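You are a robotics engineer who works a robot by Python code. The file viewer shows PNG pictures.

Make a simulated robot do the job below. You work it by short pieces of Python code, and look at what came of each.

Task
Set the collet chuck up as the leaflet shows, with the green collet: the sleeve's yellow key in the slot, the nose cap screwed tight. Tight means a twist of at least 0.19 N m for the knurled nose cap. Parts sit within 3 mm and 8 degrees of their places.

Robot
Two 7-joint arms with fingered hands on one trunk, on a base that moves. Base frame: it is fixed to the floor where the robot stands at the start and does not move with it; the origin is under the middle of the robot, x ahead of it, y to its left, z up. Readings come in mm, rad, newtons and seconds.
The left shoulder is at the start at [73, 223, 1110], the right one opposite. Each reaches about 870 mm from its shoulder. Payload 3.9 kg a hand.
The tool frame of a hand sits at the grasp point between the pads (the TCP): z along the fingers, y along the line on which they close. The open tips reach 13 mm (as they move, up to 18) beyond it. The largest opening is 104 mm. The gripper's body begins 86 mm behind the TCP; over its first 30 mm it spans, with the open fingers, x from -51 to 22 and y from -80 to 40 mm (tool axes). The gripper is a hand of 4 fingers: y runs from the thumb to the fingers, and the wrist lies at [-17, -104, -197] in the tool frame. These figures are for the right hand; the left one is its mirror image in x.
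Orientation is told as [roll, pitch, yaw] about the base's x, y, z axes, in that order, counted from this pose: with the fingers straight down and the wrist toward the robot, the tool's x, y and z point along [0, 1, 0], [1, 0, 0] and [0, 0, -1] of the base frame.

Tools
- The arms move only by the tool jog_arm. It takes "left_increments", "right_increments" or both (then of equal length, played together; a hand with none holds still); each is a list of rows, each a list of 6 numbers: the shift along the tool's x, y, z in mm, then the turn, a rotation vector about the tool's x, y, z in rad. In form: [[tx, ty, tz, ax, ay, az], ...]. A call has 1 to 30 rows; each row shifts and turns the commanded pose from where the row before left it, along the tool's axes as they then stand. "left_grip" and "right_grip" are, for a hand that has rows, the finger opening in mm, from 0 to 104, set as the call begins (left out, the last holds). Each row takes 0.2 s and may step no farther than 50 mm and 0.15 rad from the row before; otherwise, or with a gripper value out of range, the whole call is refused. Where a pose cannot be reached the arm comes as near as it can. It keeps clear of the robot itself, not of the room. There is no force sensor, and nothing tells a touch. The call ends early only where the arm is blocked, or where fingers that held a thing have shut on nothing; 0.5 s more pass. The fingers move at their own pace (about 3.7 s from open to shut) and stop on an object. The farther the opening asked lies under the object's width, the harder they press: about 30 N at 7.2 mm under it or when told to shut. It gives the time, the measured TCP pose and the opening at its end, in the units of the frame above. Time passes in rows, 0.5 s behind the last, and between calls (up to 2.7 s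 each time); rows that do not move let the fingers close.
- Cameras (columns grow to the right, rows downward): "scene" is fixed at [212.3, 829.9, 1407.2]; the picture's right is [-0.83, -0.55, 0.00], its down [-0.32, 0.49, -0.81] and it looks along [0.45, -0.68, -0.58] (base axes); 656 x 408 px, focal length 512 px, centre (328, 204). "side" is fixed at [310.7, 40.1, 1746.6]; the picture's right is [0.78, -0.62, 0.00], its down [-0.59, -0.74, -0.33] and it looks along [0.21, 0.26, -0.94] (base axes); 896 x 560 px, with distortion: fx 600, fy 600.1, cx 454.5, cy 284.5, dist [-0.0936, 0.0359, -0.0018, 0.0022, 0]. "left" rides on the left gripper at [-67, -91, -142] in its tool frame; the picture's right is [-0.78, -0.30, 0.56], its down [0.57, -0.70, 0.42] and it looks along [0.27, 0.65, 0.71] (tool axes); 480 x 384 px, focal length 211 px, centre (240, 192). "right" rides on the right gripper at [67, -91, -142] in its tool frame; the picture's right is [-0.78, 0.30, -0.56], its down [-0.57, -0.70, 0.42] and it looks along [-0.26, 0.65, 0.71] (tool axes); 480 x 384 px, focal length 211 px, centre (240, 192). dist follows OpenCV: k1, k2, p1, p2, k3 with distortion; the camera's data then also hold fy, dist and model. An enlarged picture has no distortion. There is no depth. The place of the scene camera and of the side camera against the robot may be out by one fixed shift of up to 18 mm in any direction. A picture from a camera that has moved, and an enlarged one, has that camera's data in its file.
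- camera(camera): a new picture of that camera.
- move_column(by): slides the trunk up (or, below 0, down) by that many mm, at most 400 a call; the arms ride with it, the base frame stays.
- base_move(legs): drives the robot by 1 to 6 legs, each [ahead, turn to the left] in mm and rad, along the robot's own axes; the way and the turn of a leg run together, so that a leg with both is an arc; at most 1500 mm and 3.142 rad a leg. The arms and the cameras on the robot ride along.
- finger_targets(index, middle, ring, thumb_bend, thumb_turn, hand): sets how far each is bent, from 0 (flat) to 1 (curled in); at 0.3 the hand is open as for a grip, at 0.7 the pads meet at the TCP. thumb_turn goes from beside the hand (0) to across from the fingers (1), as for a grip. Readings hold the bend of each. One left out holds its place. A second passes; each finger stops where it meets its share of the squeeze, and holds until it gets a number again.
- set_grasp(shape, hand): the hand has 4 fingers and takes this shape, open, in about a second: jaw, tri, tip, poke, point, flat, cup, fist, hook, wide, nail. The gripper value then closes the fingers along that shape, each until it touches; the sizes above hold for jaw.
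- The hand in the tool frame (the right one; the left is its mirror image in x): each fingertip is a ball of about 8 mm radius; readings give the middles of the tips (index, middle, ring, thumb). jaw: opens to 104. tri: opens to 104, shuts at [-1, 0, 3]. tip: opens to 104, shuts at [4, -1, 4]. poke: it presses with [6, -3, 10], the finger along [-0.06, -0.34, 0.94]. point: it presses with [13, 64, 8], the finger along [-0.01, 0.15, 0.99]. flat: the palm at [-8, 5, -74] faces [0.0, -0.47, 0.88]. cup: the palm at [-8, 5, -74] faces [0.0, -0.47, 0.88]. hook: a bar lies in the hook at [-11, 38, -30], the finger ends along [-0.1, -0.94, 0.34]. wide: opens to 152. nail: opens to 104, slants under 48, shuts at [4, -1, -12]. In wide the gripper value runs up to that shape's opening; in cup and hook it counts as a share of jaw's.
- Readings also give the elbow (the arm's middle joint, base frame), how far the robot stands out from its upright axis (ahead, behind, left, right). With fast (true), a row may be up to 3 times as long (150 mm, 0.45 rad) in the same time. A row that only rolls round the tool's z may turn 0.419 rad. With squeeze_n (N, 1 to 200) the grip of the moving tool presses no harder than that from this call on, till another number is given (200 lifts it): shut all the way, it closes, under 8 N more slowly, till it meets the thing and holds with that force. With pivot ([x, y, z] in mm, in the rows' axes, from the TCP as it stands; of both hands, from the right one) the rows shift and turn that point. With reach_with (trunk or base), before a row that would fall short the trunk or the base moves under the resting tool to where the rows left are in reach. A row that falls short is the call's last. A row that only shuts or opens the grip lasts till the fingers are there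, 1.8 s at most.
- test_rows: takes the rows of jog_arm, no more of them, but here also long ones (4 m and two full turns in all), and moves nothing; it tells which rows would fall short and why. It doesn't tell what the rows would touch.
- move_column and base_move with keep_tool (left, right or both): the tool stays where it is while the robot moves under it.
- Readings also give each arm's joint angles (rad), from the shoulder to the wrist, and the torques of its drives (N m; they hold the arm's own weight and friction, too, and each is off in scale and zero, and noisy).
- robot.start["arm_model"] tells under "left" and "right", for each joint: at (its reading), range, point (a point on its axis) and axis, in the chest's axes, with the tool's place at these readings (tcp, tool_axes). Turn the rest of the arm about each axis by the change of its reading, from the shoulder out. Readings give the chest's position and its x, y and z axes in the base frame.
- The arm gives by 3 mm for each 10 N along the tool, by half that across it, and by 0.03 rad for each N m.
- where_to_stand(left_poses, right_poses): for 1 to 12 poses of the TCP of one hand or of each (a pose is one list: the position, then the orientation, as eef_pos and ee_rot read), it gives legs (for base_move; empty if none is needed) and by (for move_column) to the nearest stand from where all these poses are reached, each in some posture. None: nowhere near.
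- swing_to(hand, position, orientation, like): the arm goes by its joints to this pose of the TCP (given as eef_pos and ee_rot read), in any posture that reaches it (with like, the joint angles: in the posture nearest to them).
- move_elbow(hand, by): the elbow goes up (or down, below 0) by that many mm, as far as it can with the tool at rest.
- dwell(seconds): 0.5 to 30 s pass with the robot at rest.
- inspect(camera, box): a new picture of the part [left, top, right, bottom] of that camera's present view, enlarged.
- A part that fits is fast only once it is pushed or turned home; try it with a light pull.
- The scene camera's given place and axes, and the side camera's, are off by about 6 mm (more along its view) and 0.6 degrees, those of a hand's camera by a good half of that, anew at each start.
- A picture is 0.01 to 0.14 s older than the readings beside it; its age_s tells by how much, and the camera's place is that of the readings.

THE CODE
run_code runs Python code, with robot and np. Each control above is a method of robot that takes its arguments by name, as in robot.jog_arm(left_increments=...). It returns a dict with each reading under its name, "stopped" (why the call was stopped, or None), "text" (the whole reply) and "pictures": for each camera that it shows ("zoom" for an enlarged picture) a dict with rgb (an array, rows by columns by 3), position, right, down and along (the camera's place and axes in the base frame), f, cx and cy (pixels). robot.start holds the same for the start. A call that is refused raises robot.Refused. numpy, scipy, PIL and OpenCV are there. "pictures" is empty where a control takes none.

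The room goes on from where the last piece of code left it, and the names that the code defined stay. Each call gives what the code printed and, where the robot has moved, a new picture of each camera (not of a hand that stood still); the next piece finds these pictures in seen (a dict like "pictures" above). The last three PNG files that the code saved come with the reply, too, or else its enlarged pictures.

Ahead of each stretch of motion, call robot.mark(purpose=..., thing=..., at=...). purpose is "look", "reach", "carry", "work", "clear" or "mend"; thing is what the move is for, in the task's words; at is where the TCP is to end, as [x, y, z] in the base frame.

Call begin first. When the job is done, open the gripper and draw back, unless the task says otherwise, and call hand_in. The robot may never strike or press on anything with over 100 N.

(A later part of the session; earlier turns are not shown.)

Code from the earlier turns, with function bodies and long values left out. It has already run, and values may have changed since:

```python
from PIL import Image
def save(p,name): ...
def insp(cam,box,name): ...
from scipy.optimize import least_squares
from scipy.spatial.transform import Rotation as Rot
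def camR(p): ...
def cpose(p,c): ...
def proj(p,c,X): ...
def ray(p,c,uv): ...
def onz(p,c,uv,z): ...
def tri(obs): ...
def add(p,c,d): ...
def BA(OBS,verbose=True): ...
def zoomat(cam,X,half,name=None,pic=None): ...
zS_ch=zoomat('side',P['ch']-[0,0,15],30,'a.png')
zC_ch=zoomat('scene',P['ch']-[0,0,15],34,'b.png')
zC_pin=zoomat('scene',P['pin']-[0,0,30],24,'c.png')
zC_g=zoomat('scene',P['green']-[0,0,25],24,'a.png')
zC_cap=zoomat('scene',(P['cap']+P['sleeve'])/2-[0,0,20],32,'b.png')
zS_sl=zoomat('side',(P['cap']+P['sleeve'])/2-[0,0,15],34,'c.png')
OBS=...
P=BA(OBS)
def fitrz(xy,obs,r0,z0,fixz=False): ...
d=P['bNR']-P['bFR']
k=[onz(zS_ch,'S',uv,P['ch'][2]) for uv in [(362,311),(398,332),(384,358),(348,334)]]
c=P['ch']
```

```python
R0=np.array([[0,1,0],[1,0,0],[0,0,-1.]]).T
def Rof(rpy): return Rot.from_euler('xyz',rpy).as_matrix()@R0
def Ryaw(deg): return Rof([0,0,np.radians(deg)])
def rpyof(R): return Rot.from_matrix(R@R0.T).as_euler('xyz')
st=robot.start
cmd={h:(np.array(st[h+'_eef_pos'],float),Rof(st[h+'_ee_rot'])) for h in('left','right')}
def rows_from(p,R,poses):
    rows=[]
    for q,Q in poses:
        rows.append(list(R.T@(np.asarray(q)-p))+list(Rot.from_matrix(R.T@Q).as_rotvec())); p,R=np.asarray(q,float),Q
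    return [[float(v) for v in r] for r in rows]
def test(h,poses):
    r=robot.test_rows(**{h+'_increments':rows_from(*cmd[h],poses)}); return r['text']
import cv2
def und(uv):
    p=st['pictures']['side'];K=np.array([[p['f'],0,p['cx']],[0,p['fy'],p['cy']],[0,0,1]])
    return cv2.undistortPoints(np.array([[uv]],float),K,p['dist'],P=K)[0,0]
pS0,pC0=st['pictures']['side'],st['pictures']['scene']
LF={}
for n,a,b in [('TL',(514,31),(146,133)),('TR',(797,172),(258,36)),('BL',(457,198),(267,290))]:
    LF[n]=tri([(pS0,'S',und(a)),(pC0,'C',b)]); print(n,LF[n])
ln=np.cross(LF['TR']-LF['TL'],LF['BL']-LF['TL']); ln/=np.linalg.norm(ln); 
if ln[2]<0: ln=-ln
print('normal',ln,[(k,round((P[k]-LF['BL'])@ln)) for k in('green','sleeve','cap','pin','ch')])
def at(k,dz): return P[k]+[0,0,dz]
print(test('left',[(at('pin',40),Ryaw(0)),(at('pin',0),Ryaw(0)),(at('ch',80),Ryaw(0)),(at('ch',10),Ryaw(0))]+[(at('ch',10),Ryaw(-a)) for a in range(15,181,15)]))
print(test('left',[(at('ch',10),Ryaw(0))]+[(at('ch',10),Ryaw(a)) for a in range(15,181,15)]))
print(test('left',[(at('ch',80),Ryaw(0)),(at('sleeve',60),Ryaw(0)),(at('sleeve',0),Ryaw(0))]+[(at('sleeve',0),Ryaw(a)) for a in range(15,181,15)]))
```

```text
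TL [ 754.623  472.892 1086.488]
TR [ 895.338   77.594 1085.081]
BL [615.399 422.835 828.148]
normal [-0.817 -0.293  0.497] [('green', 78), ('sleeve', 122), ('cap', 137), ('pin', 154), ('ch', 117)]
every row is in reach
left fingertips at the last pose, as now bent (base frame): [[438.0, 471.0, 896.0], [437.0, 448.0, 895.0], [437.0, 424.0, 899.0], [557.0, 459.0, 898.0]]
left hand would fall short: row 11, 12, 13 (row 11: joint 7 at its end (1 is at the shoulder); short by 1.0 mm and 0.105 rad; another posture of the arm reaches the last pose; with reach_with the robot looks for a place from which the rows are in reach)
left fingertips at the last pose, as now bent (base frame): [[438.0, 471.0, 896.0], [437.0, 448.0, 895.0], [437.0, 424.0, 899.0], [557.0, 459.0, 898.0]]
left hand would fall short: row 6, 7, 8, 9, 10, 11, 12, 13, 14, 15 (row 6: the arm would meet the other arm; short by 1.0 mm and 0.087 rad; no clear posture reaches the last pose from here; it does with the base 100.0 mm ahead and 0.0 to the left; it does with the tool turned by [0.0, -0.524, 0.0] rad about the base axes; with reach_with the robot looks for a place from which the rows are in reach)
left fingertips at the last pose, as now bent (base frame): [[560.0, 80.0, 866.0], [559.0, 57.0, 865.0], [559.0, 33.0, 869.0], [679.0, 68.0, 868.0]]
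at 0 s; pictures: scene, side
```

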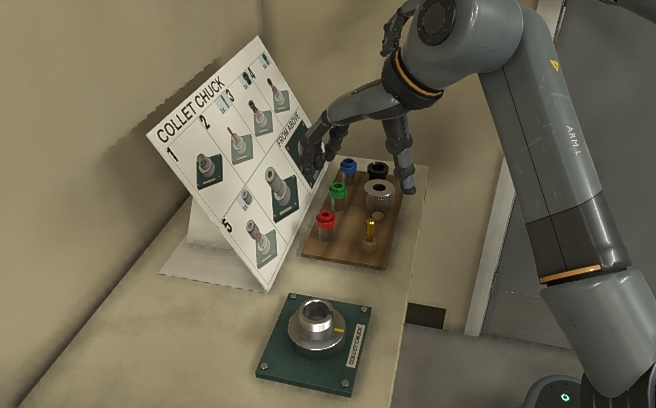

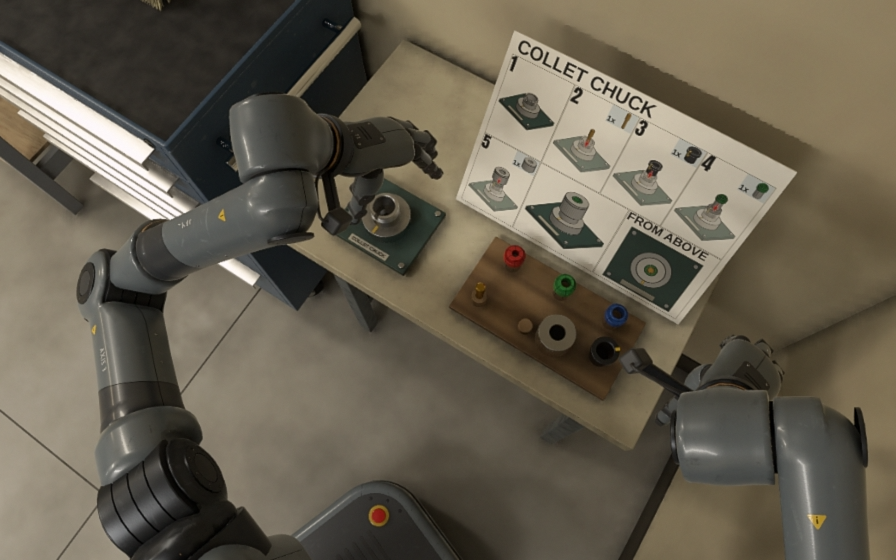

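```python
robot.mark(purpose='reach',thing='brass pin',at=[float(v) for v in at('pin',0)])
r=robot.set_grasp(shape='tri',hand='left'); print(r['text'])
last=r
```

```text
t: 0.9
left_eef_pos: [472.3, 379.2, 1072.5]
left_ee_rot: [-0.002, 0.001, 0.001]
left_grip_width: 103.9
left_shape: tri
left_bend: [0.3, 0.3, 0.92, 0.3, 0.98]
left_fingertips: [[-11.2, 58.5, 3.3], [11.5, 59.1, 3.4], [29.4, -7.2, -48.9], [-0.1, -59.3, 0.8]]
left_joint angles: [0.166, 1.244, 0.443, 2.258, 1.283, -1.716, 0.56]
left_joint torques: [8.18, 10.0, 7.0, 0.91, -0.93, 0.66, 0.07]
left_elbow: [125.0, 499.7, 1035.9]
right_eef_pos: [606.0, -34.9, 1067.7]
right_ee_rot: [-0.001, -0.001, 0.0]
right_grip_width: 103.5
right_shape: jaw
right_bend: [0.3, 0.3, 0.3, 0.3, 0.98]
right_fingertips: [[11.7, 59.5, 2.9], [-11.5, 59.7, 3.3], [-35.5, 59.0, 0.5], [0.6, -60.2, 1.3]]
right_joint angles: [1.555, 0.881, -0.99, 1.531, -1.963, 1.522, -2.203]
right_joint torques: [18.76, 4.89, 8.41, -0.1, 0.15, -0.63, 0.12]
right_elbow: [348.2, -342.2, 1179.7]
trunk travel left (down, up): [-562.0, 378.0]
robot x, y, heading: [2.2, 0.4, -0.0]
stands out: [683.0, 235.0, 576.0, 419.0]
chest position: [-1.3, -1.3, 1109.2]
chest axes: [[1.0, 0.0, -0.0001], [0.0, 1.0, -0.0001], [0.0001, 0.0001, 1.0]]
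at 1 s; pictures: scene, side
```

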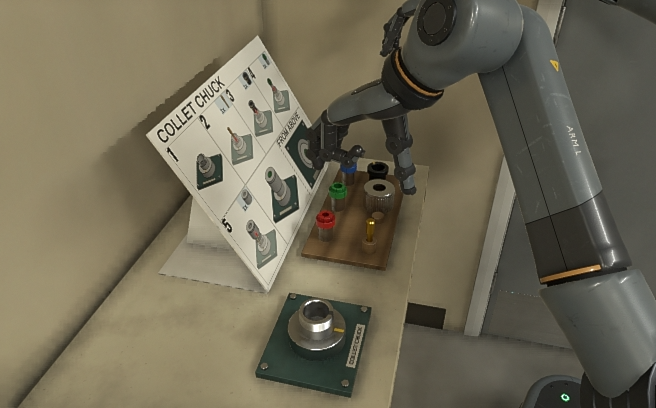

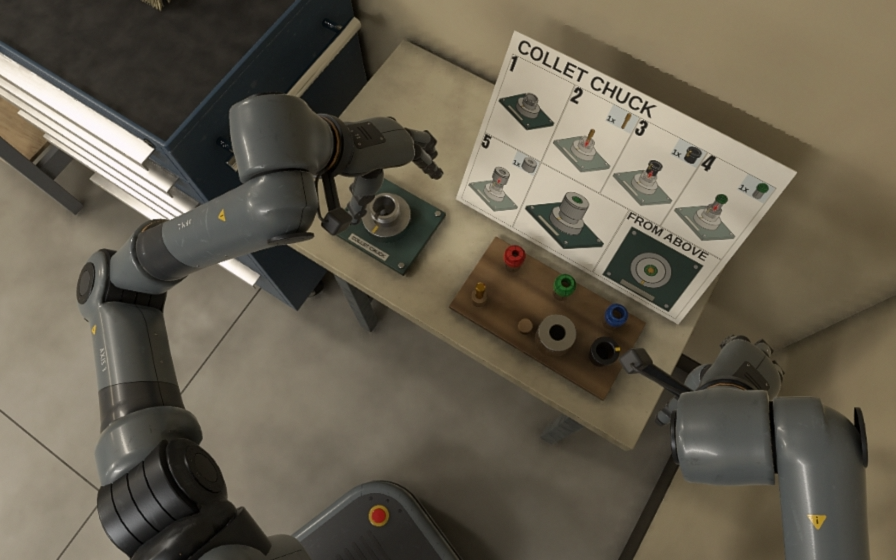

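```python
from scipy.spatial.transform import Slerp
cmd['left']=(np.array(last['left_eef_pos'],float),Ryaw(0))
def path(h,wps,v=150.,w=0.6,blend=25.,nmin=2,ease=True):
    """smooth path through waypoints (corners rounded); v mm/s, w rad/s peak"""
    pts=[cmd[h]]+[(np.asarray(p,float),R) for p,R in wps]
    T=[0]
    for (a,A),(b,B) in zip(pts,pts[1:]):
        T.append(T[-1]+max(np.linalg.norm(b-a)/v,Rot.from_matrix(A.T@B).magnitude()/w,1e-3))
    T=np.array(T);N=600;t=np.linspace(0,T[-1],N)
    X=np.stack([np.interp(t,T,[p[0][i] for p in pts]) for i in range(3)],1)
    Q=Slerp(T,Rot.from_matrix([p[1] for p in pts]))(np.clip(t,0,T[-1])).as_quat()
    for i in range(1,N):
        if Q[i]@Q[i-1]<0: Q[i]*=-1
    Y=np.c_[X,Q]; k=int(blend/v/(T[-1]/N)); Z=Y.copy()
    if len(wps)>1:
        for i in range(N):
            kk=min(k,i,N-1-i); Z[i]=Y[i-kk:i+kk+1].mean(0)
    n=nmin
    while True:
        wt=np.ones(n)
        if ease:
            for j,f in enumerate([0.35,0.75]):
                if j<n: wt[j]=min(wt[j],f); wt[n-1-j]=min(wt[n-1-j],f)
        if wt.sum()*0.2>=T[-1]-1e-9: break
        n+=1
    s=np.cumsum(wt)/wt.sum()*T[-1]
    out=np.stack([np.interp(s,t,Z[:,i]) for i in range(7)],1)
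    return [(o[:3],Rot.from_quat(o[3:]).as_matrix()) for o in out]
def brief(r,h='left'):
    print('t',r['t'],'stopped',r['stopped'],'pos',r[h+'_eef_pos'],'cmd',cmd[h][0].round(1),'rot',r[h+'_ee_rot'],'cmdrot',rpyof(cmd[h][1]).round(3),'w',r[h+'_grip_width'])
    print(' tips',r[h+'_fingertips'],'bend',r[h+'_bend']); print(' q',r[h+'_joint angles'],'tau',r[h+'_joint torques'],'elbow',r[h+'_elbow'],'chest',r['chest position'])
def run(poses,h='left',grip=None,**kw):
    global last
    rows=rows_from(*cmd[h],poses)
    for i in range(0,len(rows),30):
        a={h+'_increments':rows[i:i+30]}
        if grip is not None and i==0: a[h+'_grip']=float(grip)
        r=robot.jog_arm(**a,**kw); last=r
        if r['stopped']:
            print(r['text']); cmd[h]=(np.array(r[h+'_eef_pos'],float),Rof(r[h+'_ee_rot'])); return r
        cmd[h]=poses[min(i+29,len(rows)-1)]
    brief(r,h); return r
def go(wps,h='left',grip=None,v=150.,w=0.6,blend=25.,nmin=2,**kw):
    return run(path(h,wps,v,w,blend,nmin),h,grip,**kw)
def meas(r=None,h='left'):
    r=r or last; return np.array(r[h+'_eef_pos'],float),Rof(r[h+'_ee_rot'])
def mark(purpose,thing,p): robot.mark(purpose=purpose,thing=thing,at=[float(x) for x in p])
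r=go([(at('pin',75),Ryaw(0)),(at('pin',28),Ryaw(0))],grip=36,v=130)
print(r['pictures'].keys())
```

```text
t 3.5 stopped None pos [530.9, 254.7, 923.4] cmd [527.7 256.8 923.8] rot [-0.002, 0.001, 0.001] cmdrot [0. 0. 0.] w 34.6
 tips [[-8.7, 26.1, 3.5], [10.6, 25.9, 4.0], [29.7, -6.3, -54.1], [0.0, -27.1, 2.5]] bend [0.56, 0.56, 0.95, 0.57, 1.0]
 q [0.333, 1.18, -0.305, 2.311, 0.817, -1.426, 0.895] tau [9.78, 7.57, 8.35, 3.3, -1.13, 0.6, 0.01] elbow [166.2, 481.3, 1013.6] chest [-1.4, -1.3, 1109.2]
dict_keys([])
at 4 s; pictures: scene, left, side
```

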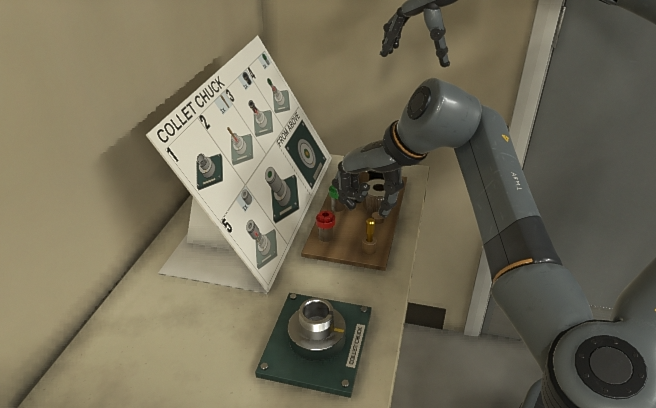

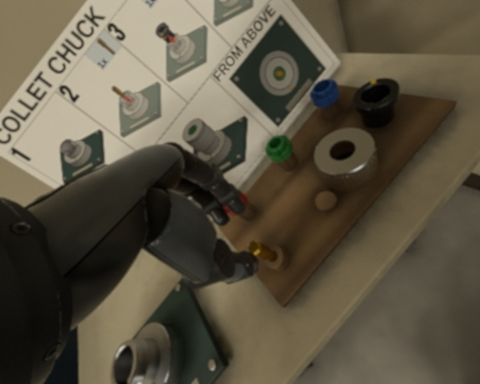

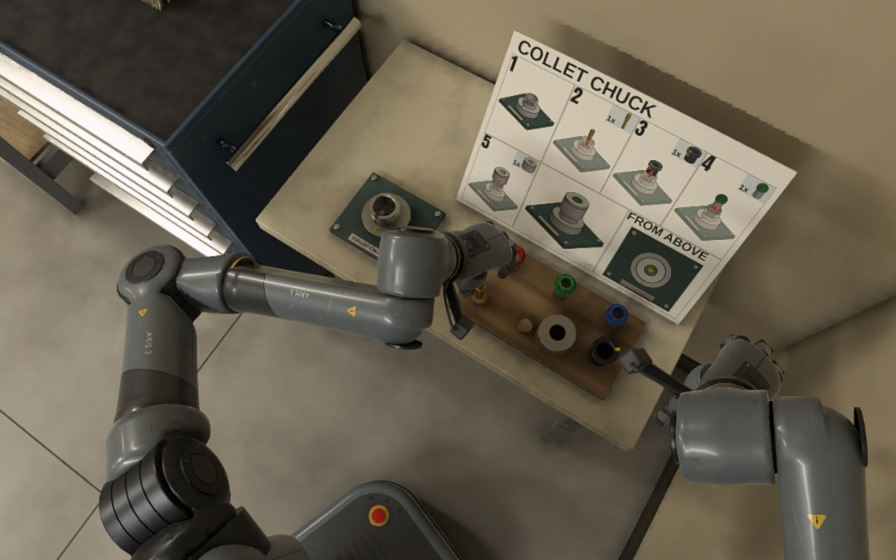

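```python
AM=st['arm_model']['left']
def fk(q,r=None):
    R=np.eye(3);t=np.zeros(3)
    for i in range(7):
        Ri=Rot.from_rotvec(np.array(AM['axis'][i])/np.linalg.norm(AM['axis'][i])*(q[i]-AM['at'][i])).as_matrix(); p=np.array(AM['point'][i])
        t=t+R@(p-Ri@p); R=R@Ri
    p=R@np.array(AM['tcp'])+t; Q=R@np.array(AM['tool_axes']).T
    if r is not None:
        C=np.array(r['chest axes']).T; p=C@p+r['chest position']; Q=C@Q
    return p,Q
p,Q=fk(last['left_joint angles'],last); print(p,rpyof(Q)); print(last['text'])
def tipsW(r=None):
    r=r or last; p,R=meas(r); return p+np.array(r['left_fingertips'])@R.T
def circ(c,rad,R=np.eye(3),n=72):
    a=np.linspace(0,2*np.pi,n); return np.asarray(c)+rad*(np.outer(np.cos(a),R[:,0])+np.outer(np.sin(a),R[:,1]))
def draw(p,c,name,curves=(),balls=(),gain=1.6,sc=None):
    im=(255*(p['rgb']/255.)**(1/gain)).astype(np.uint8)
    sc=sc or (2 if im.shape[1]<500 else 1)
    im=cv2.resize(im,None,fx=sc,fy=sc,interpolation=cv2.INTER_CUBIC)
    for cv in curves:
        for u in proj(p,c,cv): cv2.circle(im,(int(round((u[0]+.5)*sc-.5)),int(round((u[1]+.5)*sc-.5))),0,(0,255,255),-1)
    for b in balls:
        u=proj(p,c,b)*sc; o,R=cpose(p,c); cv2.circle(im,(int(u[0]),int(u[1])),int(sc*8*p['f']/((b-o)@R[:,2])),(255,0,255),1)
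    Image.fromarray(im).save(name)
h1=last
L1=zoomat('left',at('pin',5),55); C1=zoomat('scene',at('pin',10),36); S1=zoomat('side',at('pin',10),34)
for p,c,n in[(L1,'L','a.png'),(C1,'C','b.png'),(S1,'S','c.png')]:
    draw(p,c,n,[circ(P['pin'],5.45),circ(at('pin',-42.2),12.1)],tipsW()[[0,1,3]])
L1t=robot.inspect(camera='left',box=[255,65,465,225])['pictures']['zoom']
L1c=robot.inspect(camera='left',box=[100,272,240,384])['pictures']['zoom']
zS_ch2=robot.inspect(camera='side',box=[330,170,450,280])['pictures']['zoom']
zS_ch3=zoomat('side',P['ch']-[0,0,15],30)
```

```text
[529.729 253.971 924.417] [-0.    -0.001  0.   ]
t: 3.5
left_eef_pos: [530.9, 254.7, 923.4]
left_ee_rot: [-0.002, 0.001, 0.001]
left_grip_width: 34.6
left_shape: tri
left_bend: [0.56, 0.56, 0.95, 0.57, 1.0]
left_fingertips: [[-8.7, 26.1, 3.5], [10.6, 25.9, 4.0], [29.7, -6.3, -54.1], [0.0, -27.1, 2.5]]
left_joint angles: [0.333, 1.18, -0.305, 2.311, 0.817, -1.426, 0.895]
left_joint torques: [9.78, 7.57, 8.35, 3.3, -1.13, 0.6, 0.01]
left_elbow: [166.2, 481.3, 1013.6]
right_eef_pos: [606.1, -34.7, 1067.6]
right_ee_rot: [-0.001, -0.001, 0.0]
right_grip_width: 103.5
right_shape: jaw
right_bend: [0.3, 0.3, 0.3, 0.3, 0.98]
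right_fingertips: [[11.7, 59.5, 2.9], [-11.5, 59.7, 3.3], [-35.5, 59.0, 0.5], [0.6, -60.2, 1.3]]
right_joint angles: [1.555, 0.88, -0.99, 1.531, -1.963, 1.522, -2.203]
right_joint torques: [18.39, 5.65, 8.5, -0.08, 0.13, -0.61, 0.12]
right_elbow: [348.2, -342.2, 1179.7]
left joints allow a turn about the tool's z of: [3.84, -1.92]
trunk travel left (down, up): [-562.0, 378.0]
robot x, y, heading: [2.2, 0.4, -0.0]
stands out: [683.0, 235.0, 559.0, 419.0]
chest position: [-1.4, -1.3, 1109.2]
chest axes: [[1.0, 0.0, -0.0001], [0.0, 1.0, -0.0001], [0.0001, 0.0001, 1.0]]
at 4 s; pictures: a.png, b.png, c.png
```

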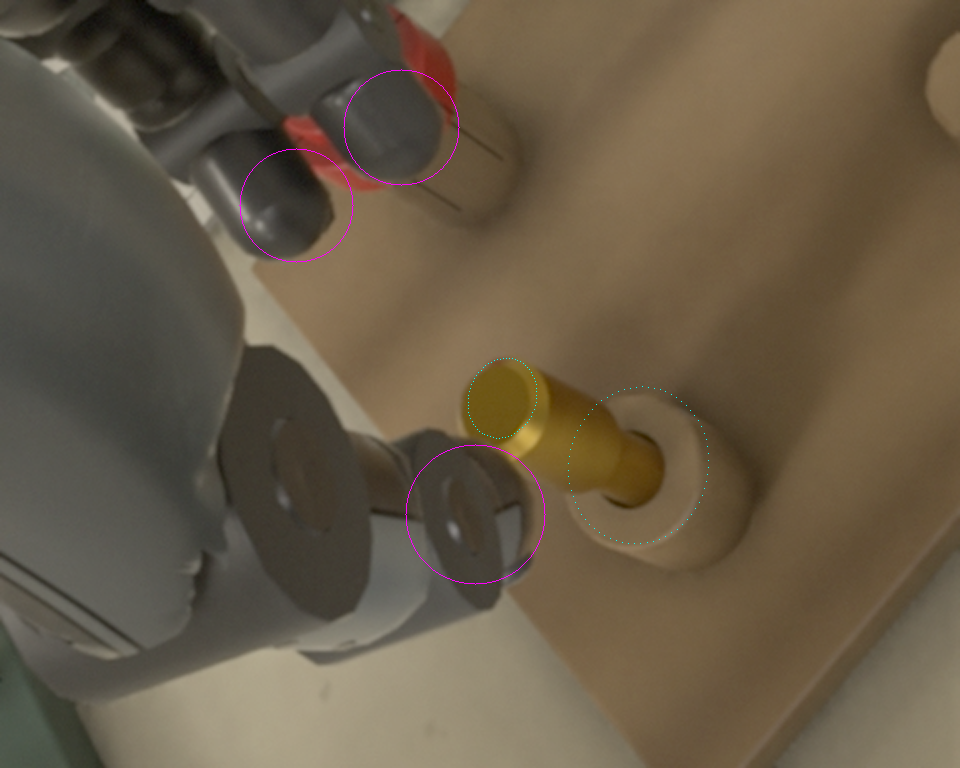

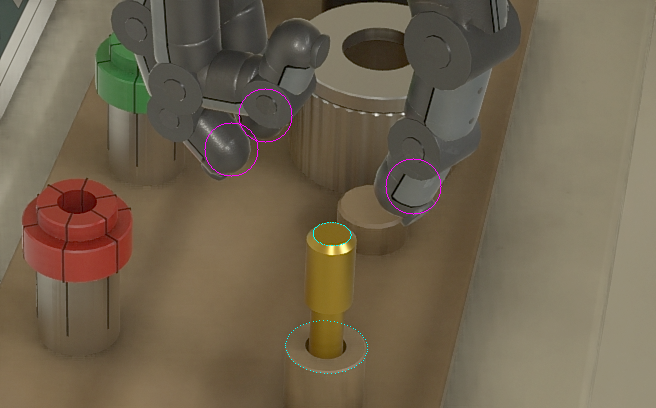

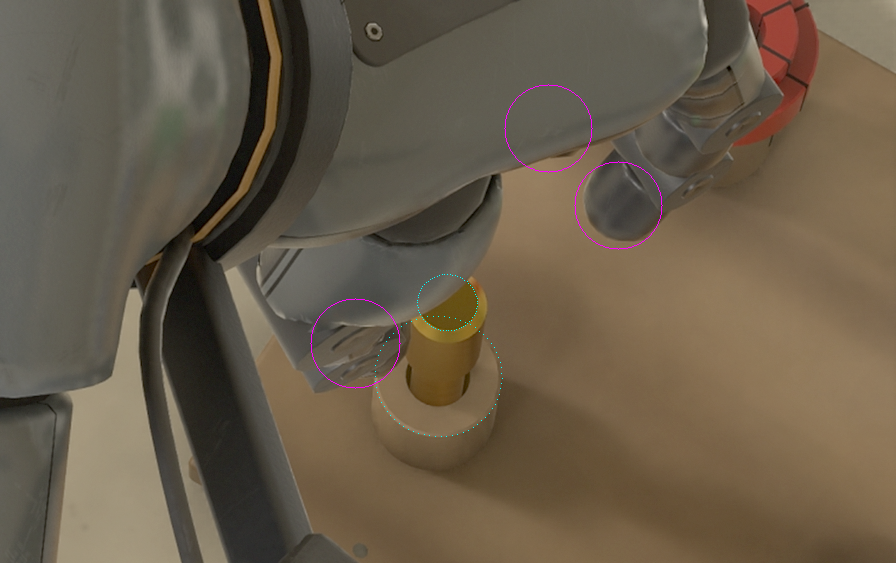

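```python
draw(L1t,'L','a.png',[circ(P['green'],8),circ(P['cap'],12.65),circ(P['sleeve'],21.5),circ(P['sleeve'],14.45),circ(P['peg'],10)])
draw(L1c,'L','b.png',[circ(P['ch'],18.6),circ(P['bFR'],4),circ(P['bNR'],4),circ(at('ch',-32.5),39.75)])
draw(zS_ch3,'S','c.png',[circ(P['ch'],18.6),circ(at('ch',-32.5),39.75),circ(at('ch',-31.6),10.2)])
print(L1['position'],meas()[0]+meas()[1]@np.array([-67,-91,-142]))
```

```text
[ 440.6  188.7 1065.3] [ 440.109  187.893 1065.625]
at 4 s; pictures: a.png, b.png, c.png
```

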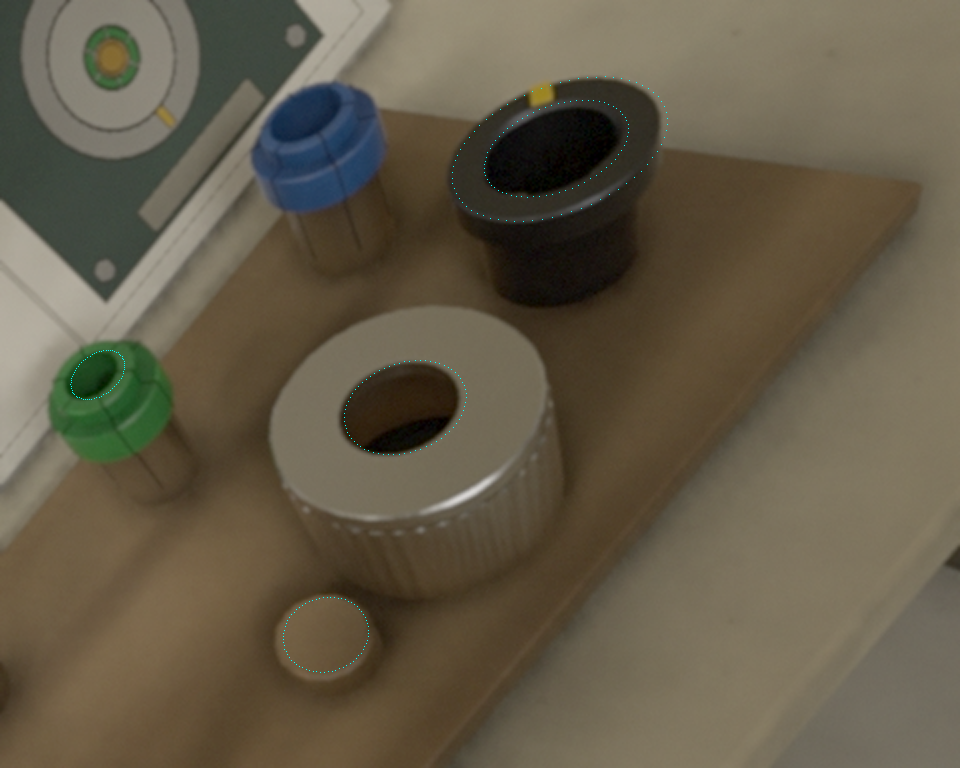

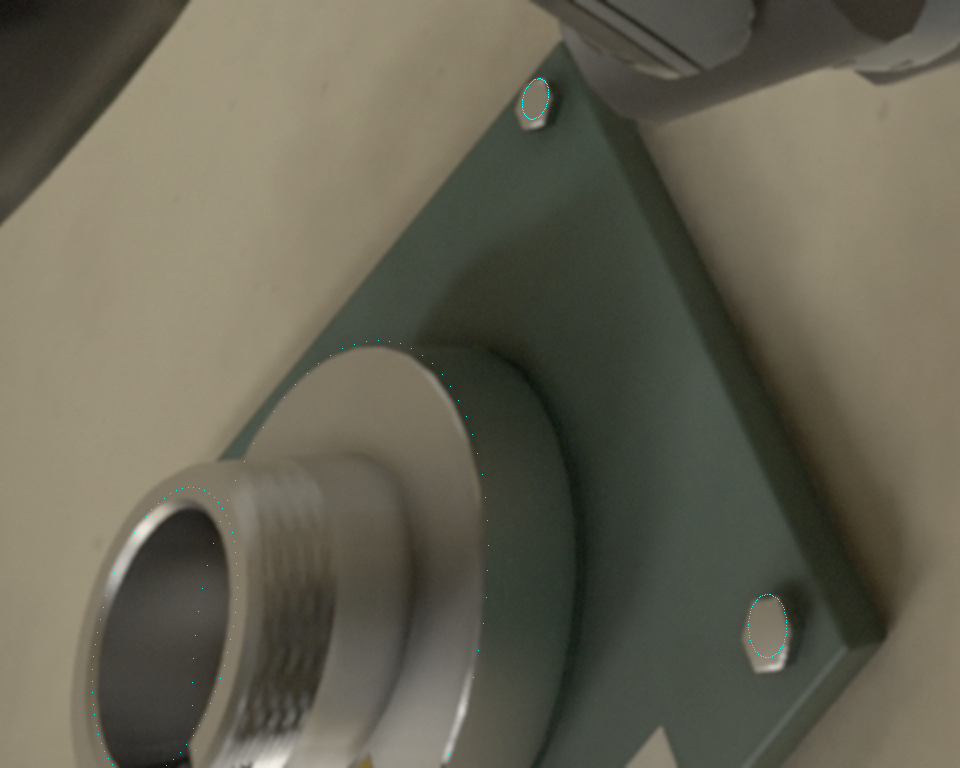

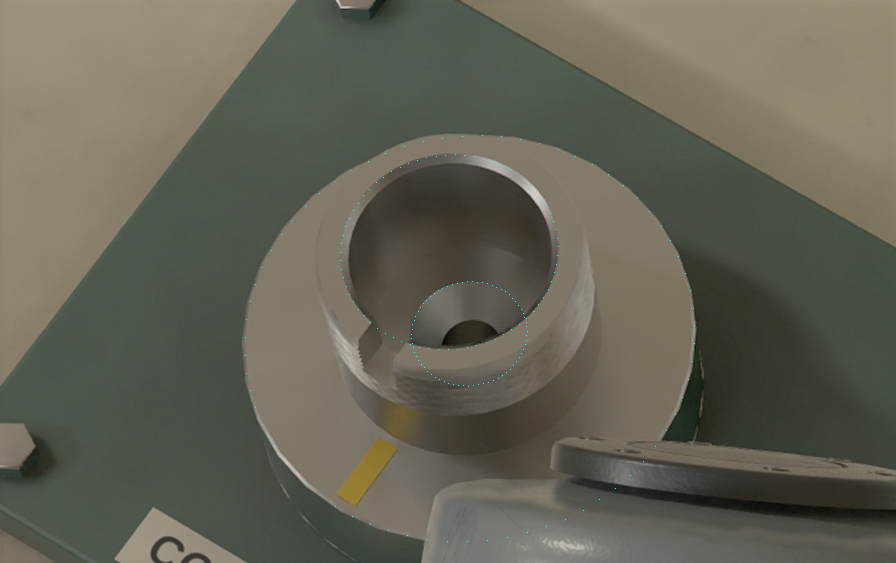

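```python
add(L1,'L',dict(pin=(499/2,400/2)))
add(L1t,'L',dict(green=(96/2,374/2),cap=(402/2,407/2),sleeve=(553/2,148/2),peg=(324/2,635/2),blue=(305/2,118/2)))
add(L1c,'L',dict(bFR=(534/2,101/2),bNR=(766/2,631/2)))
P_old=dict(P); P=BA(OBS)
cmd['left']=(meas()[0],Ryaw(0))
print(P['pin']-P_old['pin'])
```

```text
cost 24.449187598528965 147 shift [ 2.87   7.726 -2.272]
S [-3.1 -6.   6.9] [-0.001 -0.002 -0.003]
C [-8.8  4.9 -5.2] [-0.002 -0.008  0.006]
L [ 1.1 -1.2 -6.1] [ 0.002  0.006 -0.   ]
R [-1.7 -0.8  2.5] [-0.001 -0.002  0.001]
pin [527.1 256.6 896.6] [2.  1.7 2.2]
red [607.1 268.9 883.6] [2.1 1.8 2.3]
green [636.9 183.7 882.7] [2.1 1.7 2.3]
blue [666.4  99.7 882.3] [2.2 1.6 2.5]
tNL [483.5 277.1 832.2] [2.1 1.8 2.4]
tFL [619.4 324.6 832.6] [2.2 1.8 2.4]
tFR [710.2  62.2 832.4] [2.4 1.7 2.9]
peg [555.1 176.8 844.4] [2.1 1.7 2.5]
cap [577.4 134.2 872.9] [2.1 1.6 2.4]
sleeve [616.4  68.8 870.1] [2.1 1.6 2.6]
bFR [568.3 416.4 837.9] [2.2 1.9 2.3]
bNR [465.  379.3 837.7] [2.1 1.8 2.3]
bNL [421.  502.2 839.1] [2.2 1.9 2.5]
ch [494.9 458.9 889.2] [2.1 1.9 2.2]
y1 [470.7 452.4 857. ] [2.1 1.9 2.3]
y2 [472.  448.6 857.9] [2.1 1.9 2.3]
y3 [459.7 444.3 858. ] [2.1 1.9 2.3]
y4 [458.2 447.9 857.6] [2.1 1.9 2.3]
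[-0.591 -0.23   0.884]
at 4 s; pictures: none, as the robot has not moved
```

```python
g=np.array([525.9,255.2,892.8])
mark('reach','brass pin',g)
r=go([(g+[0,0,18],Ryaw(0)),(g,Ryaw(0))],v=60,blend=8)
def grip(wd,n=1,h='left',**kw): return run([cmd[h]]*n,h,grip=wd,**kw)
if np.linalg.norm(meas()[0]-g)<1.8:
    r=grip(0,squeeze_n=12)
    h2=last
L2=zoomat('left',at('pin',-15),45); C2=zoomat('scene',at('pin',-15),34); S2=zoomat('side',at('pin',-10),34)
for p,c,n in[(L2,'L','a.png'),(C2,'C','b.png'),(S2,'S','c.png')]:
    draw(p,c,n,[circ(P['pin'],5.45),circ(at('pin',-42.2),12.1)],tipsW()[[0,1,3]])
```

```text
t 4.8 stopped None pos [524.7, 255.9, 893.2] cmd [525.9 255.2 892.8] rot [-0.002, 0.001, 0.001] cmdrot [0. 0. 0.] w 34.6
 tips [[-8.7, 26.1, 3.5], [10.6, 25.9, 4.0], [29.7, -6.3, -54.1], [0.0, -27.1, 2.5]] bend [0.56, 0.56, 0.95, 0.57, 1.0]
 q [0.255, 1.171, -0.333, 2.32, 0.738, -1.367, 0.904] tau [9.63, 6.86, 7.9, 3.54, -1.21, 0.51, 0.1] elbow [151.8, 480.9, 999.7] chest [-1.4, -1.3, 1109.2]
t 6.7 stopped None pos [524.9, 255.9, 893.3] cmd [525.9 255.2 892.8] rot [-0.002, 0.001, 0.001] cmdrot [0. 0. 0.] w 2.9
 tips [[-7.4, 10.6, 4.8], [10.7, 7.3, 4.8], [29.5, -7.0, -58.6], [-0.7, -11.9, 3.4]] bend [0.67, 0.7, 0.99, 0.68, 1.0]
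 q [0.255, 1.171, -0.333, 2.32, 0.738, -1.367, 0.904] tau [9.14, 6.59, 8.27, 3.98, -1.19, 0.54, 0.07] elbow [151.8, 480.9, 999.7] chest [-1.3, -1.3, 1109.2]
at 7 s; pictures: scene, left, side, a.png, b.png, c.png
```

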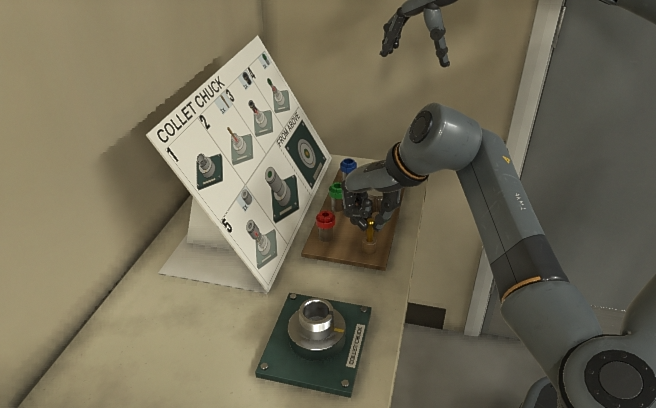

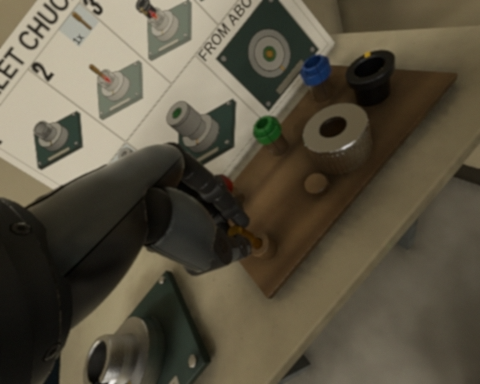

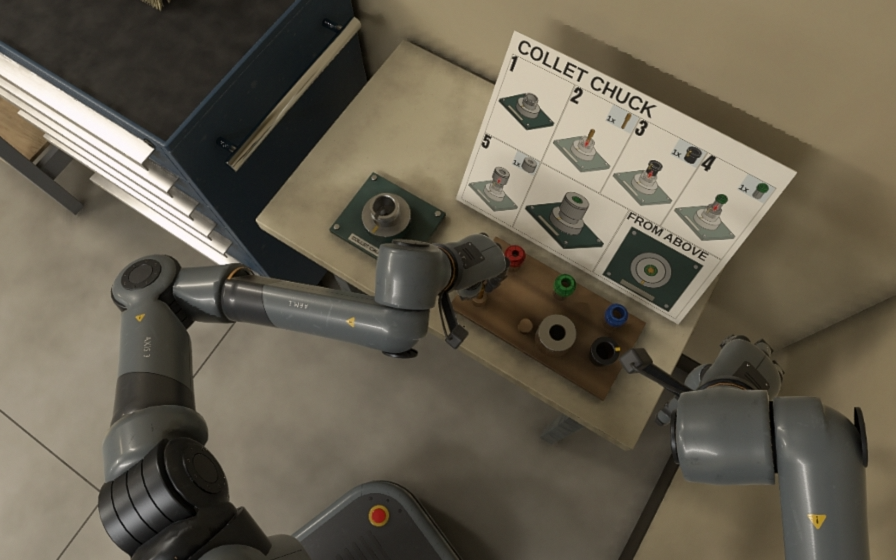

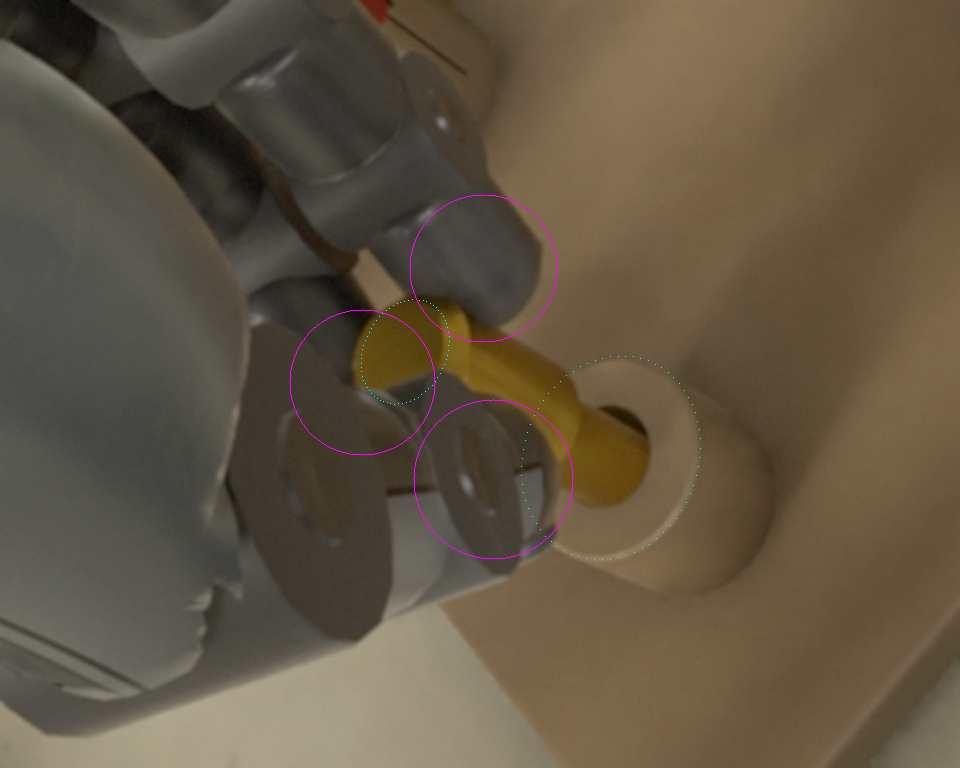

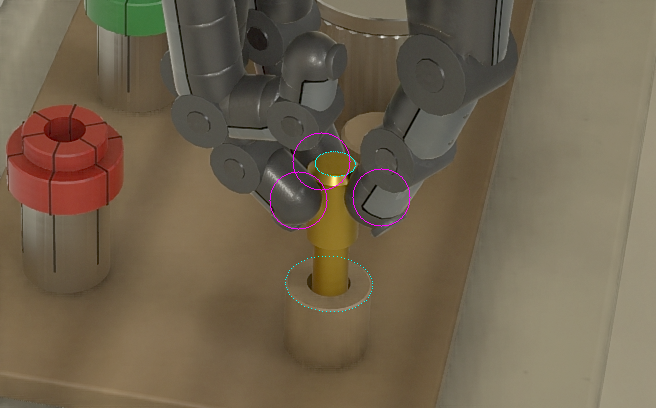

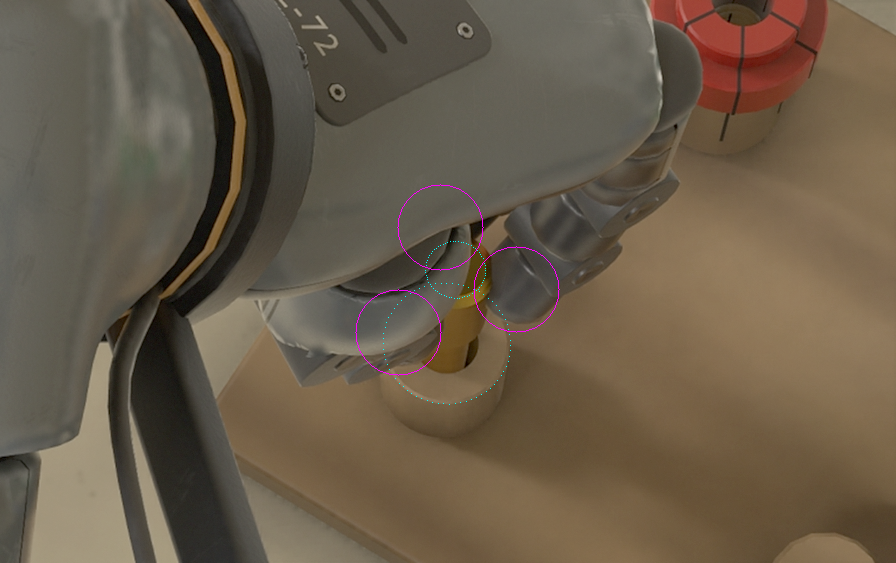

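```python
tgt=np.array([P['ch'][0]-1.5,P['ch'][1]-1.5,958])
mark('carry','brass pin',[tgt[0],tgt[1],905])
c0=cmd['left'][0]
r=go([(c0+[0,0,70],Ryaw(0)),(tgt+[0,-30,12],Ryaw(0)),(tgt,Ryaw(0))],v=110,blend=30)
h3=last
X=meas()[0]+[0,0,-35]
L3=zoomat('left',X,50); C3=zoomat('scene',X-[0,0,10],44); S3=zoomat('side',X,36)
for p,c,n in[(L3,'L','a.png'),(C3,'C','b.png'),(S3,'S','c.png')]:
    draw(p,c,n,[circ(P['ch'],18.6)],[])
```

```text
t 10.2 stopped None pos [492.1, 459.8, 957.0] cmd [493.4 457.4 958. ] rot [-0.003, 0.001, 0.001] cmdrot [0. 0. 0.] w 3.5
 tips [[-9.2, 10.9, 3.9], [10.7, 7.3, 4.8], [29.6, -4.7, -64.1], [-0.7, -11.9, 3.4]] bend [0.67, 0.7, 1.0, 0.68, 1.0]
 q [-0.147, 1.159, 0.436, 2.121, 1.143, -1.395, 0.309] tau [7.76, 10.95, 8.7, 3.13, -0.99, 0.81, 0.1] elbow [67.8, 494.9, 1002.5] chest [-1.3, -1.2, 1109.5]
at 10 s; pictures: scene, left, side, a.png, b.png, c.png
```

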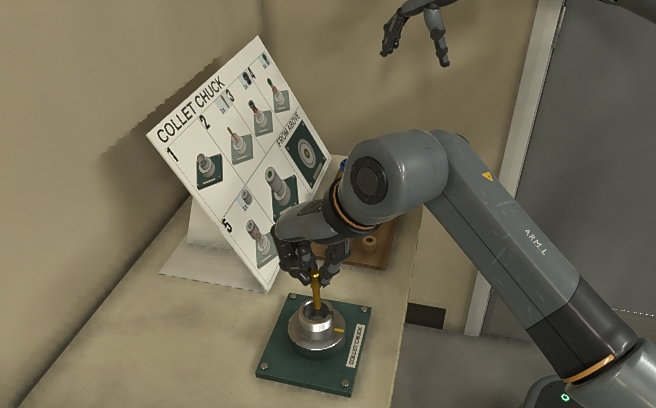

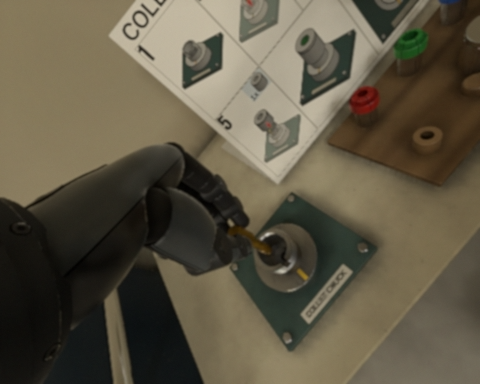

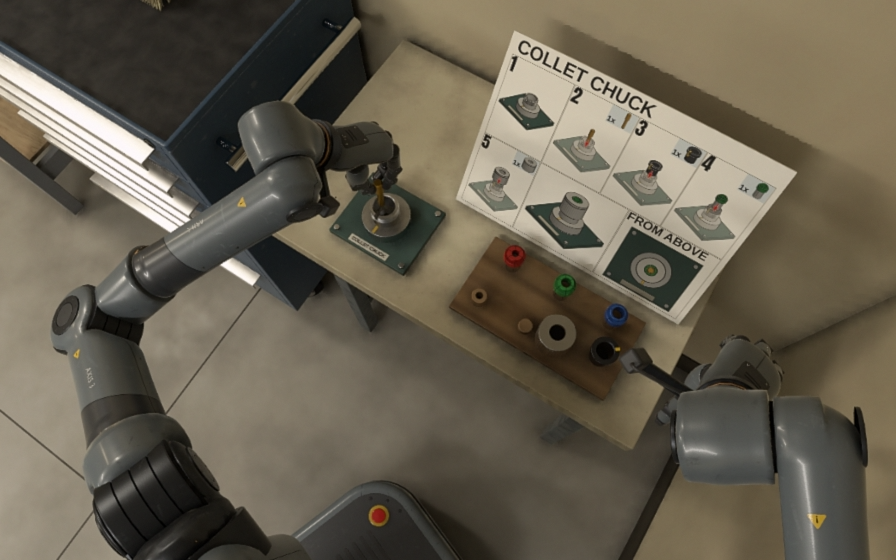

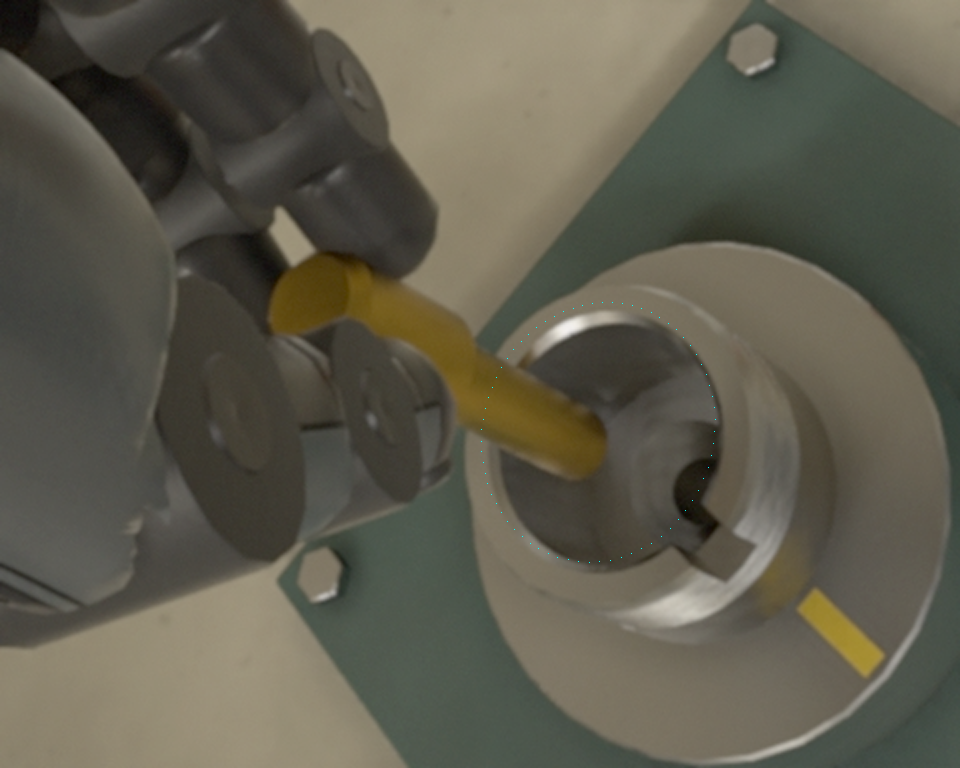

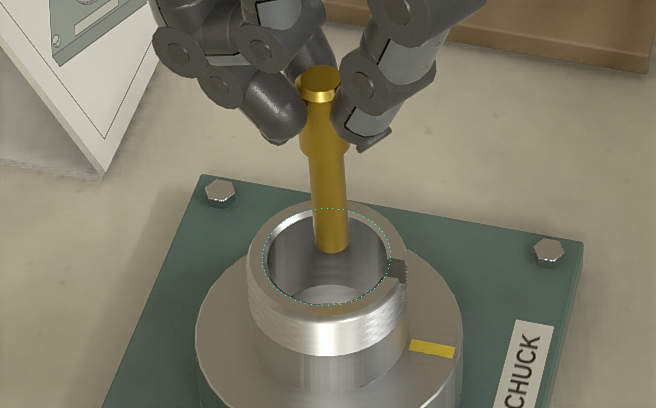

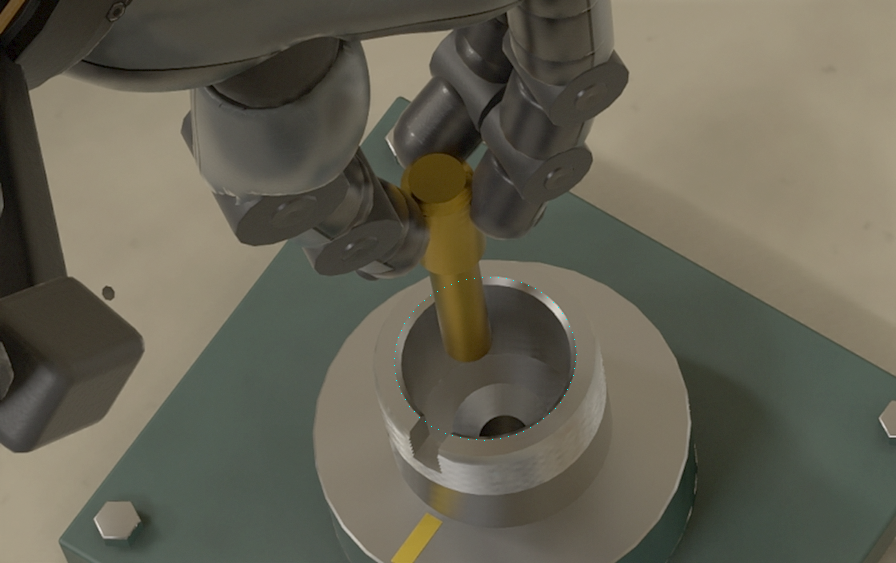

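```python
top=tri([(S3,'S',(438,180)),(C3,'C',(319,77))]); bot=tri([(S3,'S',(466.5,338)),(C3,'C',(332,239.5))])
ax=(top-bot)/np.linalg.norm(top-bot)
print(top,bot,np.linalg.norm(top-bot),ax,np.degrees(np.arccos(ax[2])),bot-P['ch'])
print(proj(S3,'S',[top,bot]),proj(C3,'C',[top,bot]))
def Raxis(ax):
    k=np.cross([0,0,1.],ax); n=np.linalg.norm(k)
    return Rot.from_rotvec(k/n*np.arctan2(n,ax[2])).as_matrix() if n>1e-9 else np.eye(3)
def rings(top,ax,prof): return [circ(top-ax*d,r_,Raxis(ax)) for d,r_ in prof]
PIN=[(0,5.45),(2,7.2),(24,7.2),(64,4.9)]
for p,c,n in[(C3,'C','b.png'),(S3,'S','c.png')]: draw(p,c,n,rings(top,ax,PIN))
for h in (h1,h2,h3): print(meas(h)[0],fk(h['left_joint angles'],h)[0])
```

```text
[494.593 460.201 961.004] [492.198 460.01  898.784] 62.26580798301133 [0.038 0.003 0.999] 2.211325070676763 [-2.731  1.154  9.556]
[[437.191 181.27 ]
 [465.409 339.612]] [[318.052  76.529]
 [330.754 238.892]]
[530.9 254.7 923.4] [529.729 253.971 924.417]
[524.9 255.9 893.3] [522.713 254.985 893.81 ]
[492.1 459.8 957. ] [488.823 458.498 957.168]
at 10 s; pictures: b.png, c.png
```

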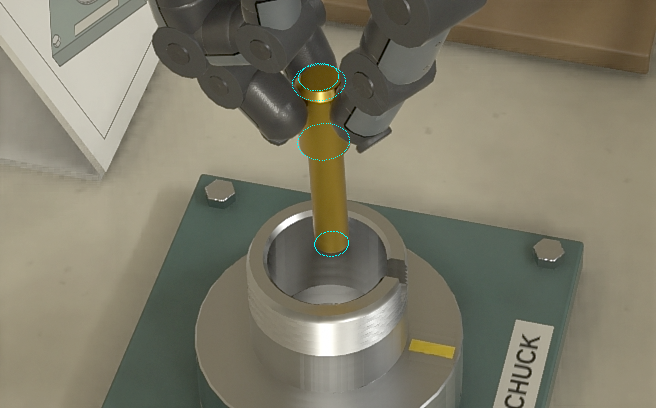

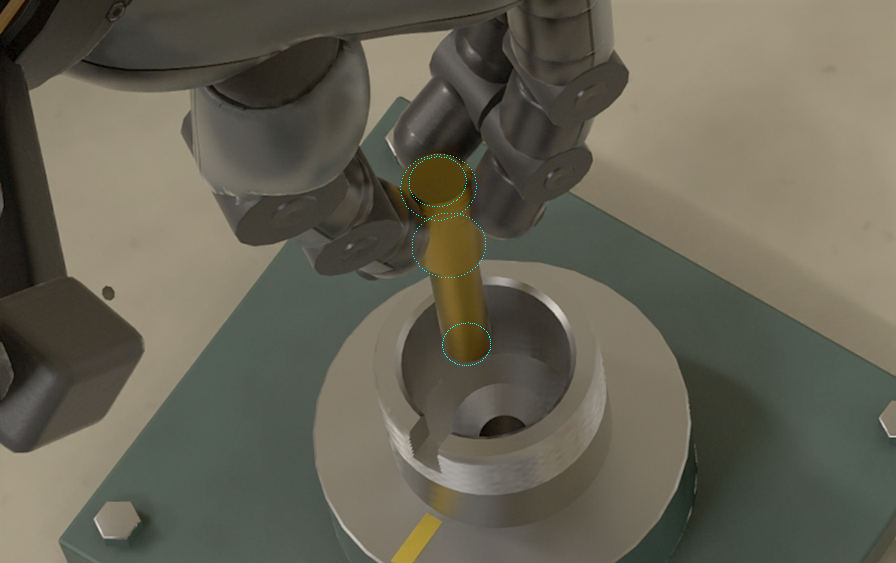

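```python
def align(top,ax,goal_top,dyaw=0.):
    """commanded pose that brings a held part (top centre, axis) upright with its top at goal_top"""
    D=Rot.from_euler('z',np.radians(dyaw)).as_matrix()@Raxis(ax).T
    p,R=cmd['left']; return np.asarray(goal_top,float)+D@(p-top), D@R
cx,cy,cz=P['ch']
a=align(top,ax,[cx,cy,935]); b=align(top,ax,[cx,cy,909.5])
mark('carry','brass pin',b[0])
r=go([a,b],v=35,blend=6)
h4=last
X=meas()[0]+[0,0,-10]
L4=zoomat('left',X,50); C4=zoomat('scene',X,34); S4=zoomat('side',X,36)
for p,c,n in[(L4,'L','a.png'),(C4,'C','b.png'),(S4,'S','c.png')]:
    draw(p,c,n,[circ(P['ch'],18.6),circ([cx,cy,909.5],5.45)],[])
```

```text
t 12.6 stopped None pos [492.2, 456.9, 906.5] cmd [493.9 456.  906.4] rot [0.005, -0.034, 0.0] cmdrot [ 0.003 -0.038 -0.   ] w 3.5
 tips [[-9.2, 10.9, 3.9], [10.7, 7.3, 4.8], [29.6, -4.7, -64.1], [-0.7, -11.9, 3.4]] bend [0.67, 0.7, 1.0, 0.68, 1.0]
 q [-0.22, 1.073, 0.368, 2.14, 1.019, -1.271, 0.29] tau [7.11, 9.83, 8.56, 4.1, -0.9, 0.88, 0.09] elbow [50.6, 482.0, 980.5] chest [-1.3, -1.2, 1109.5]
at 13 s; pictures: scene, left, side, a.png, b.png, c.png
```

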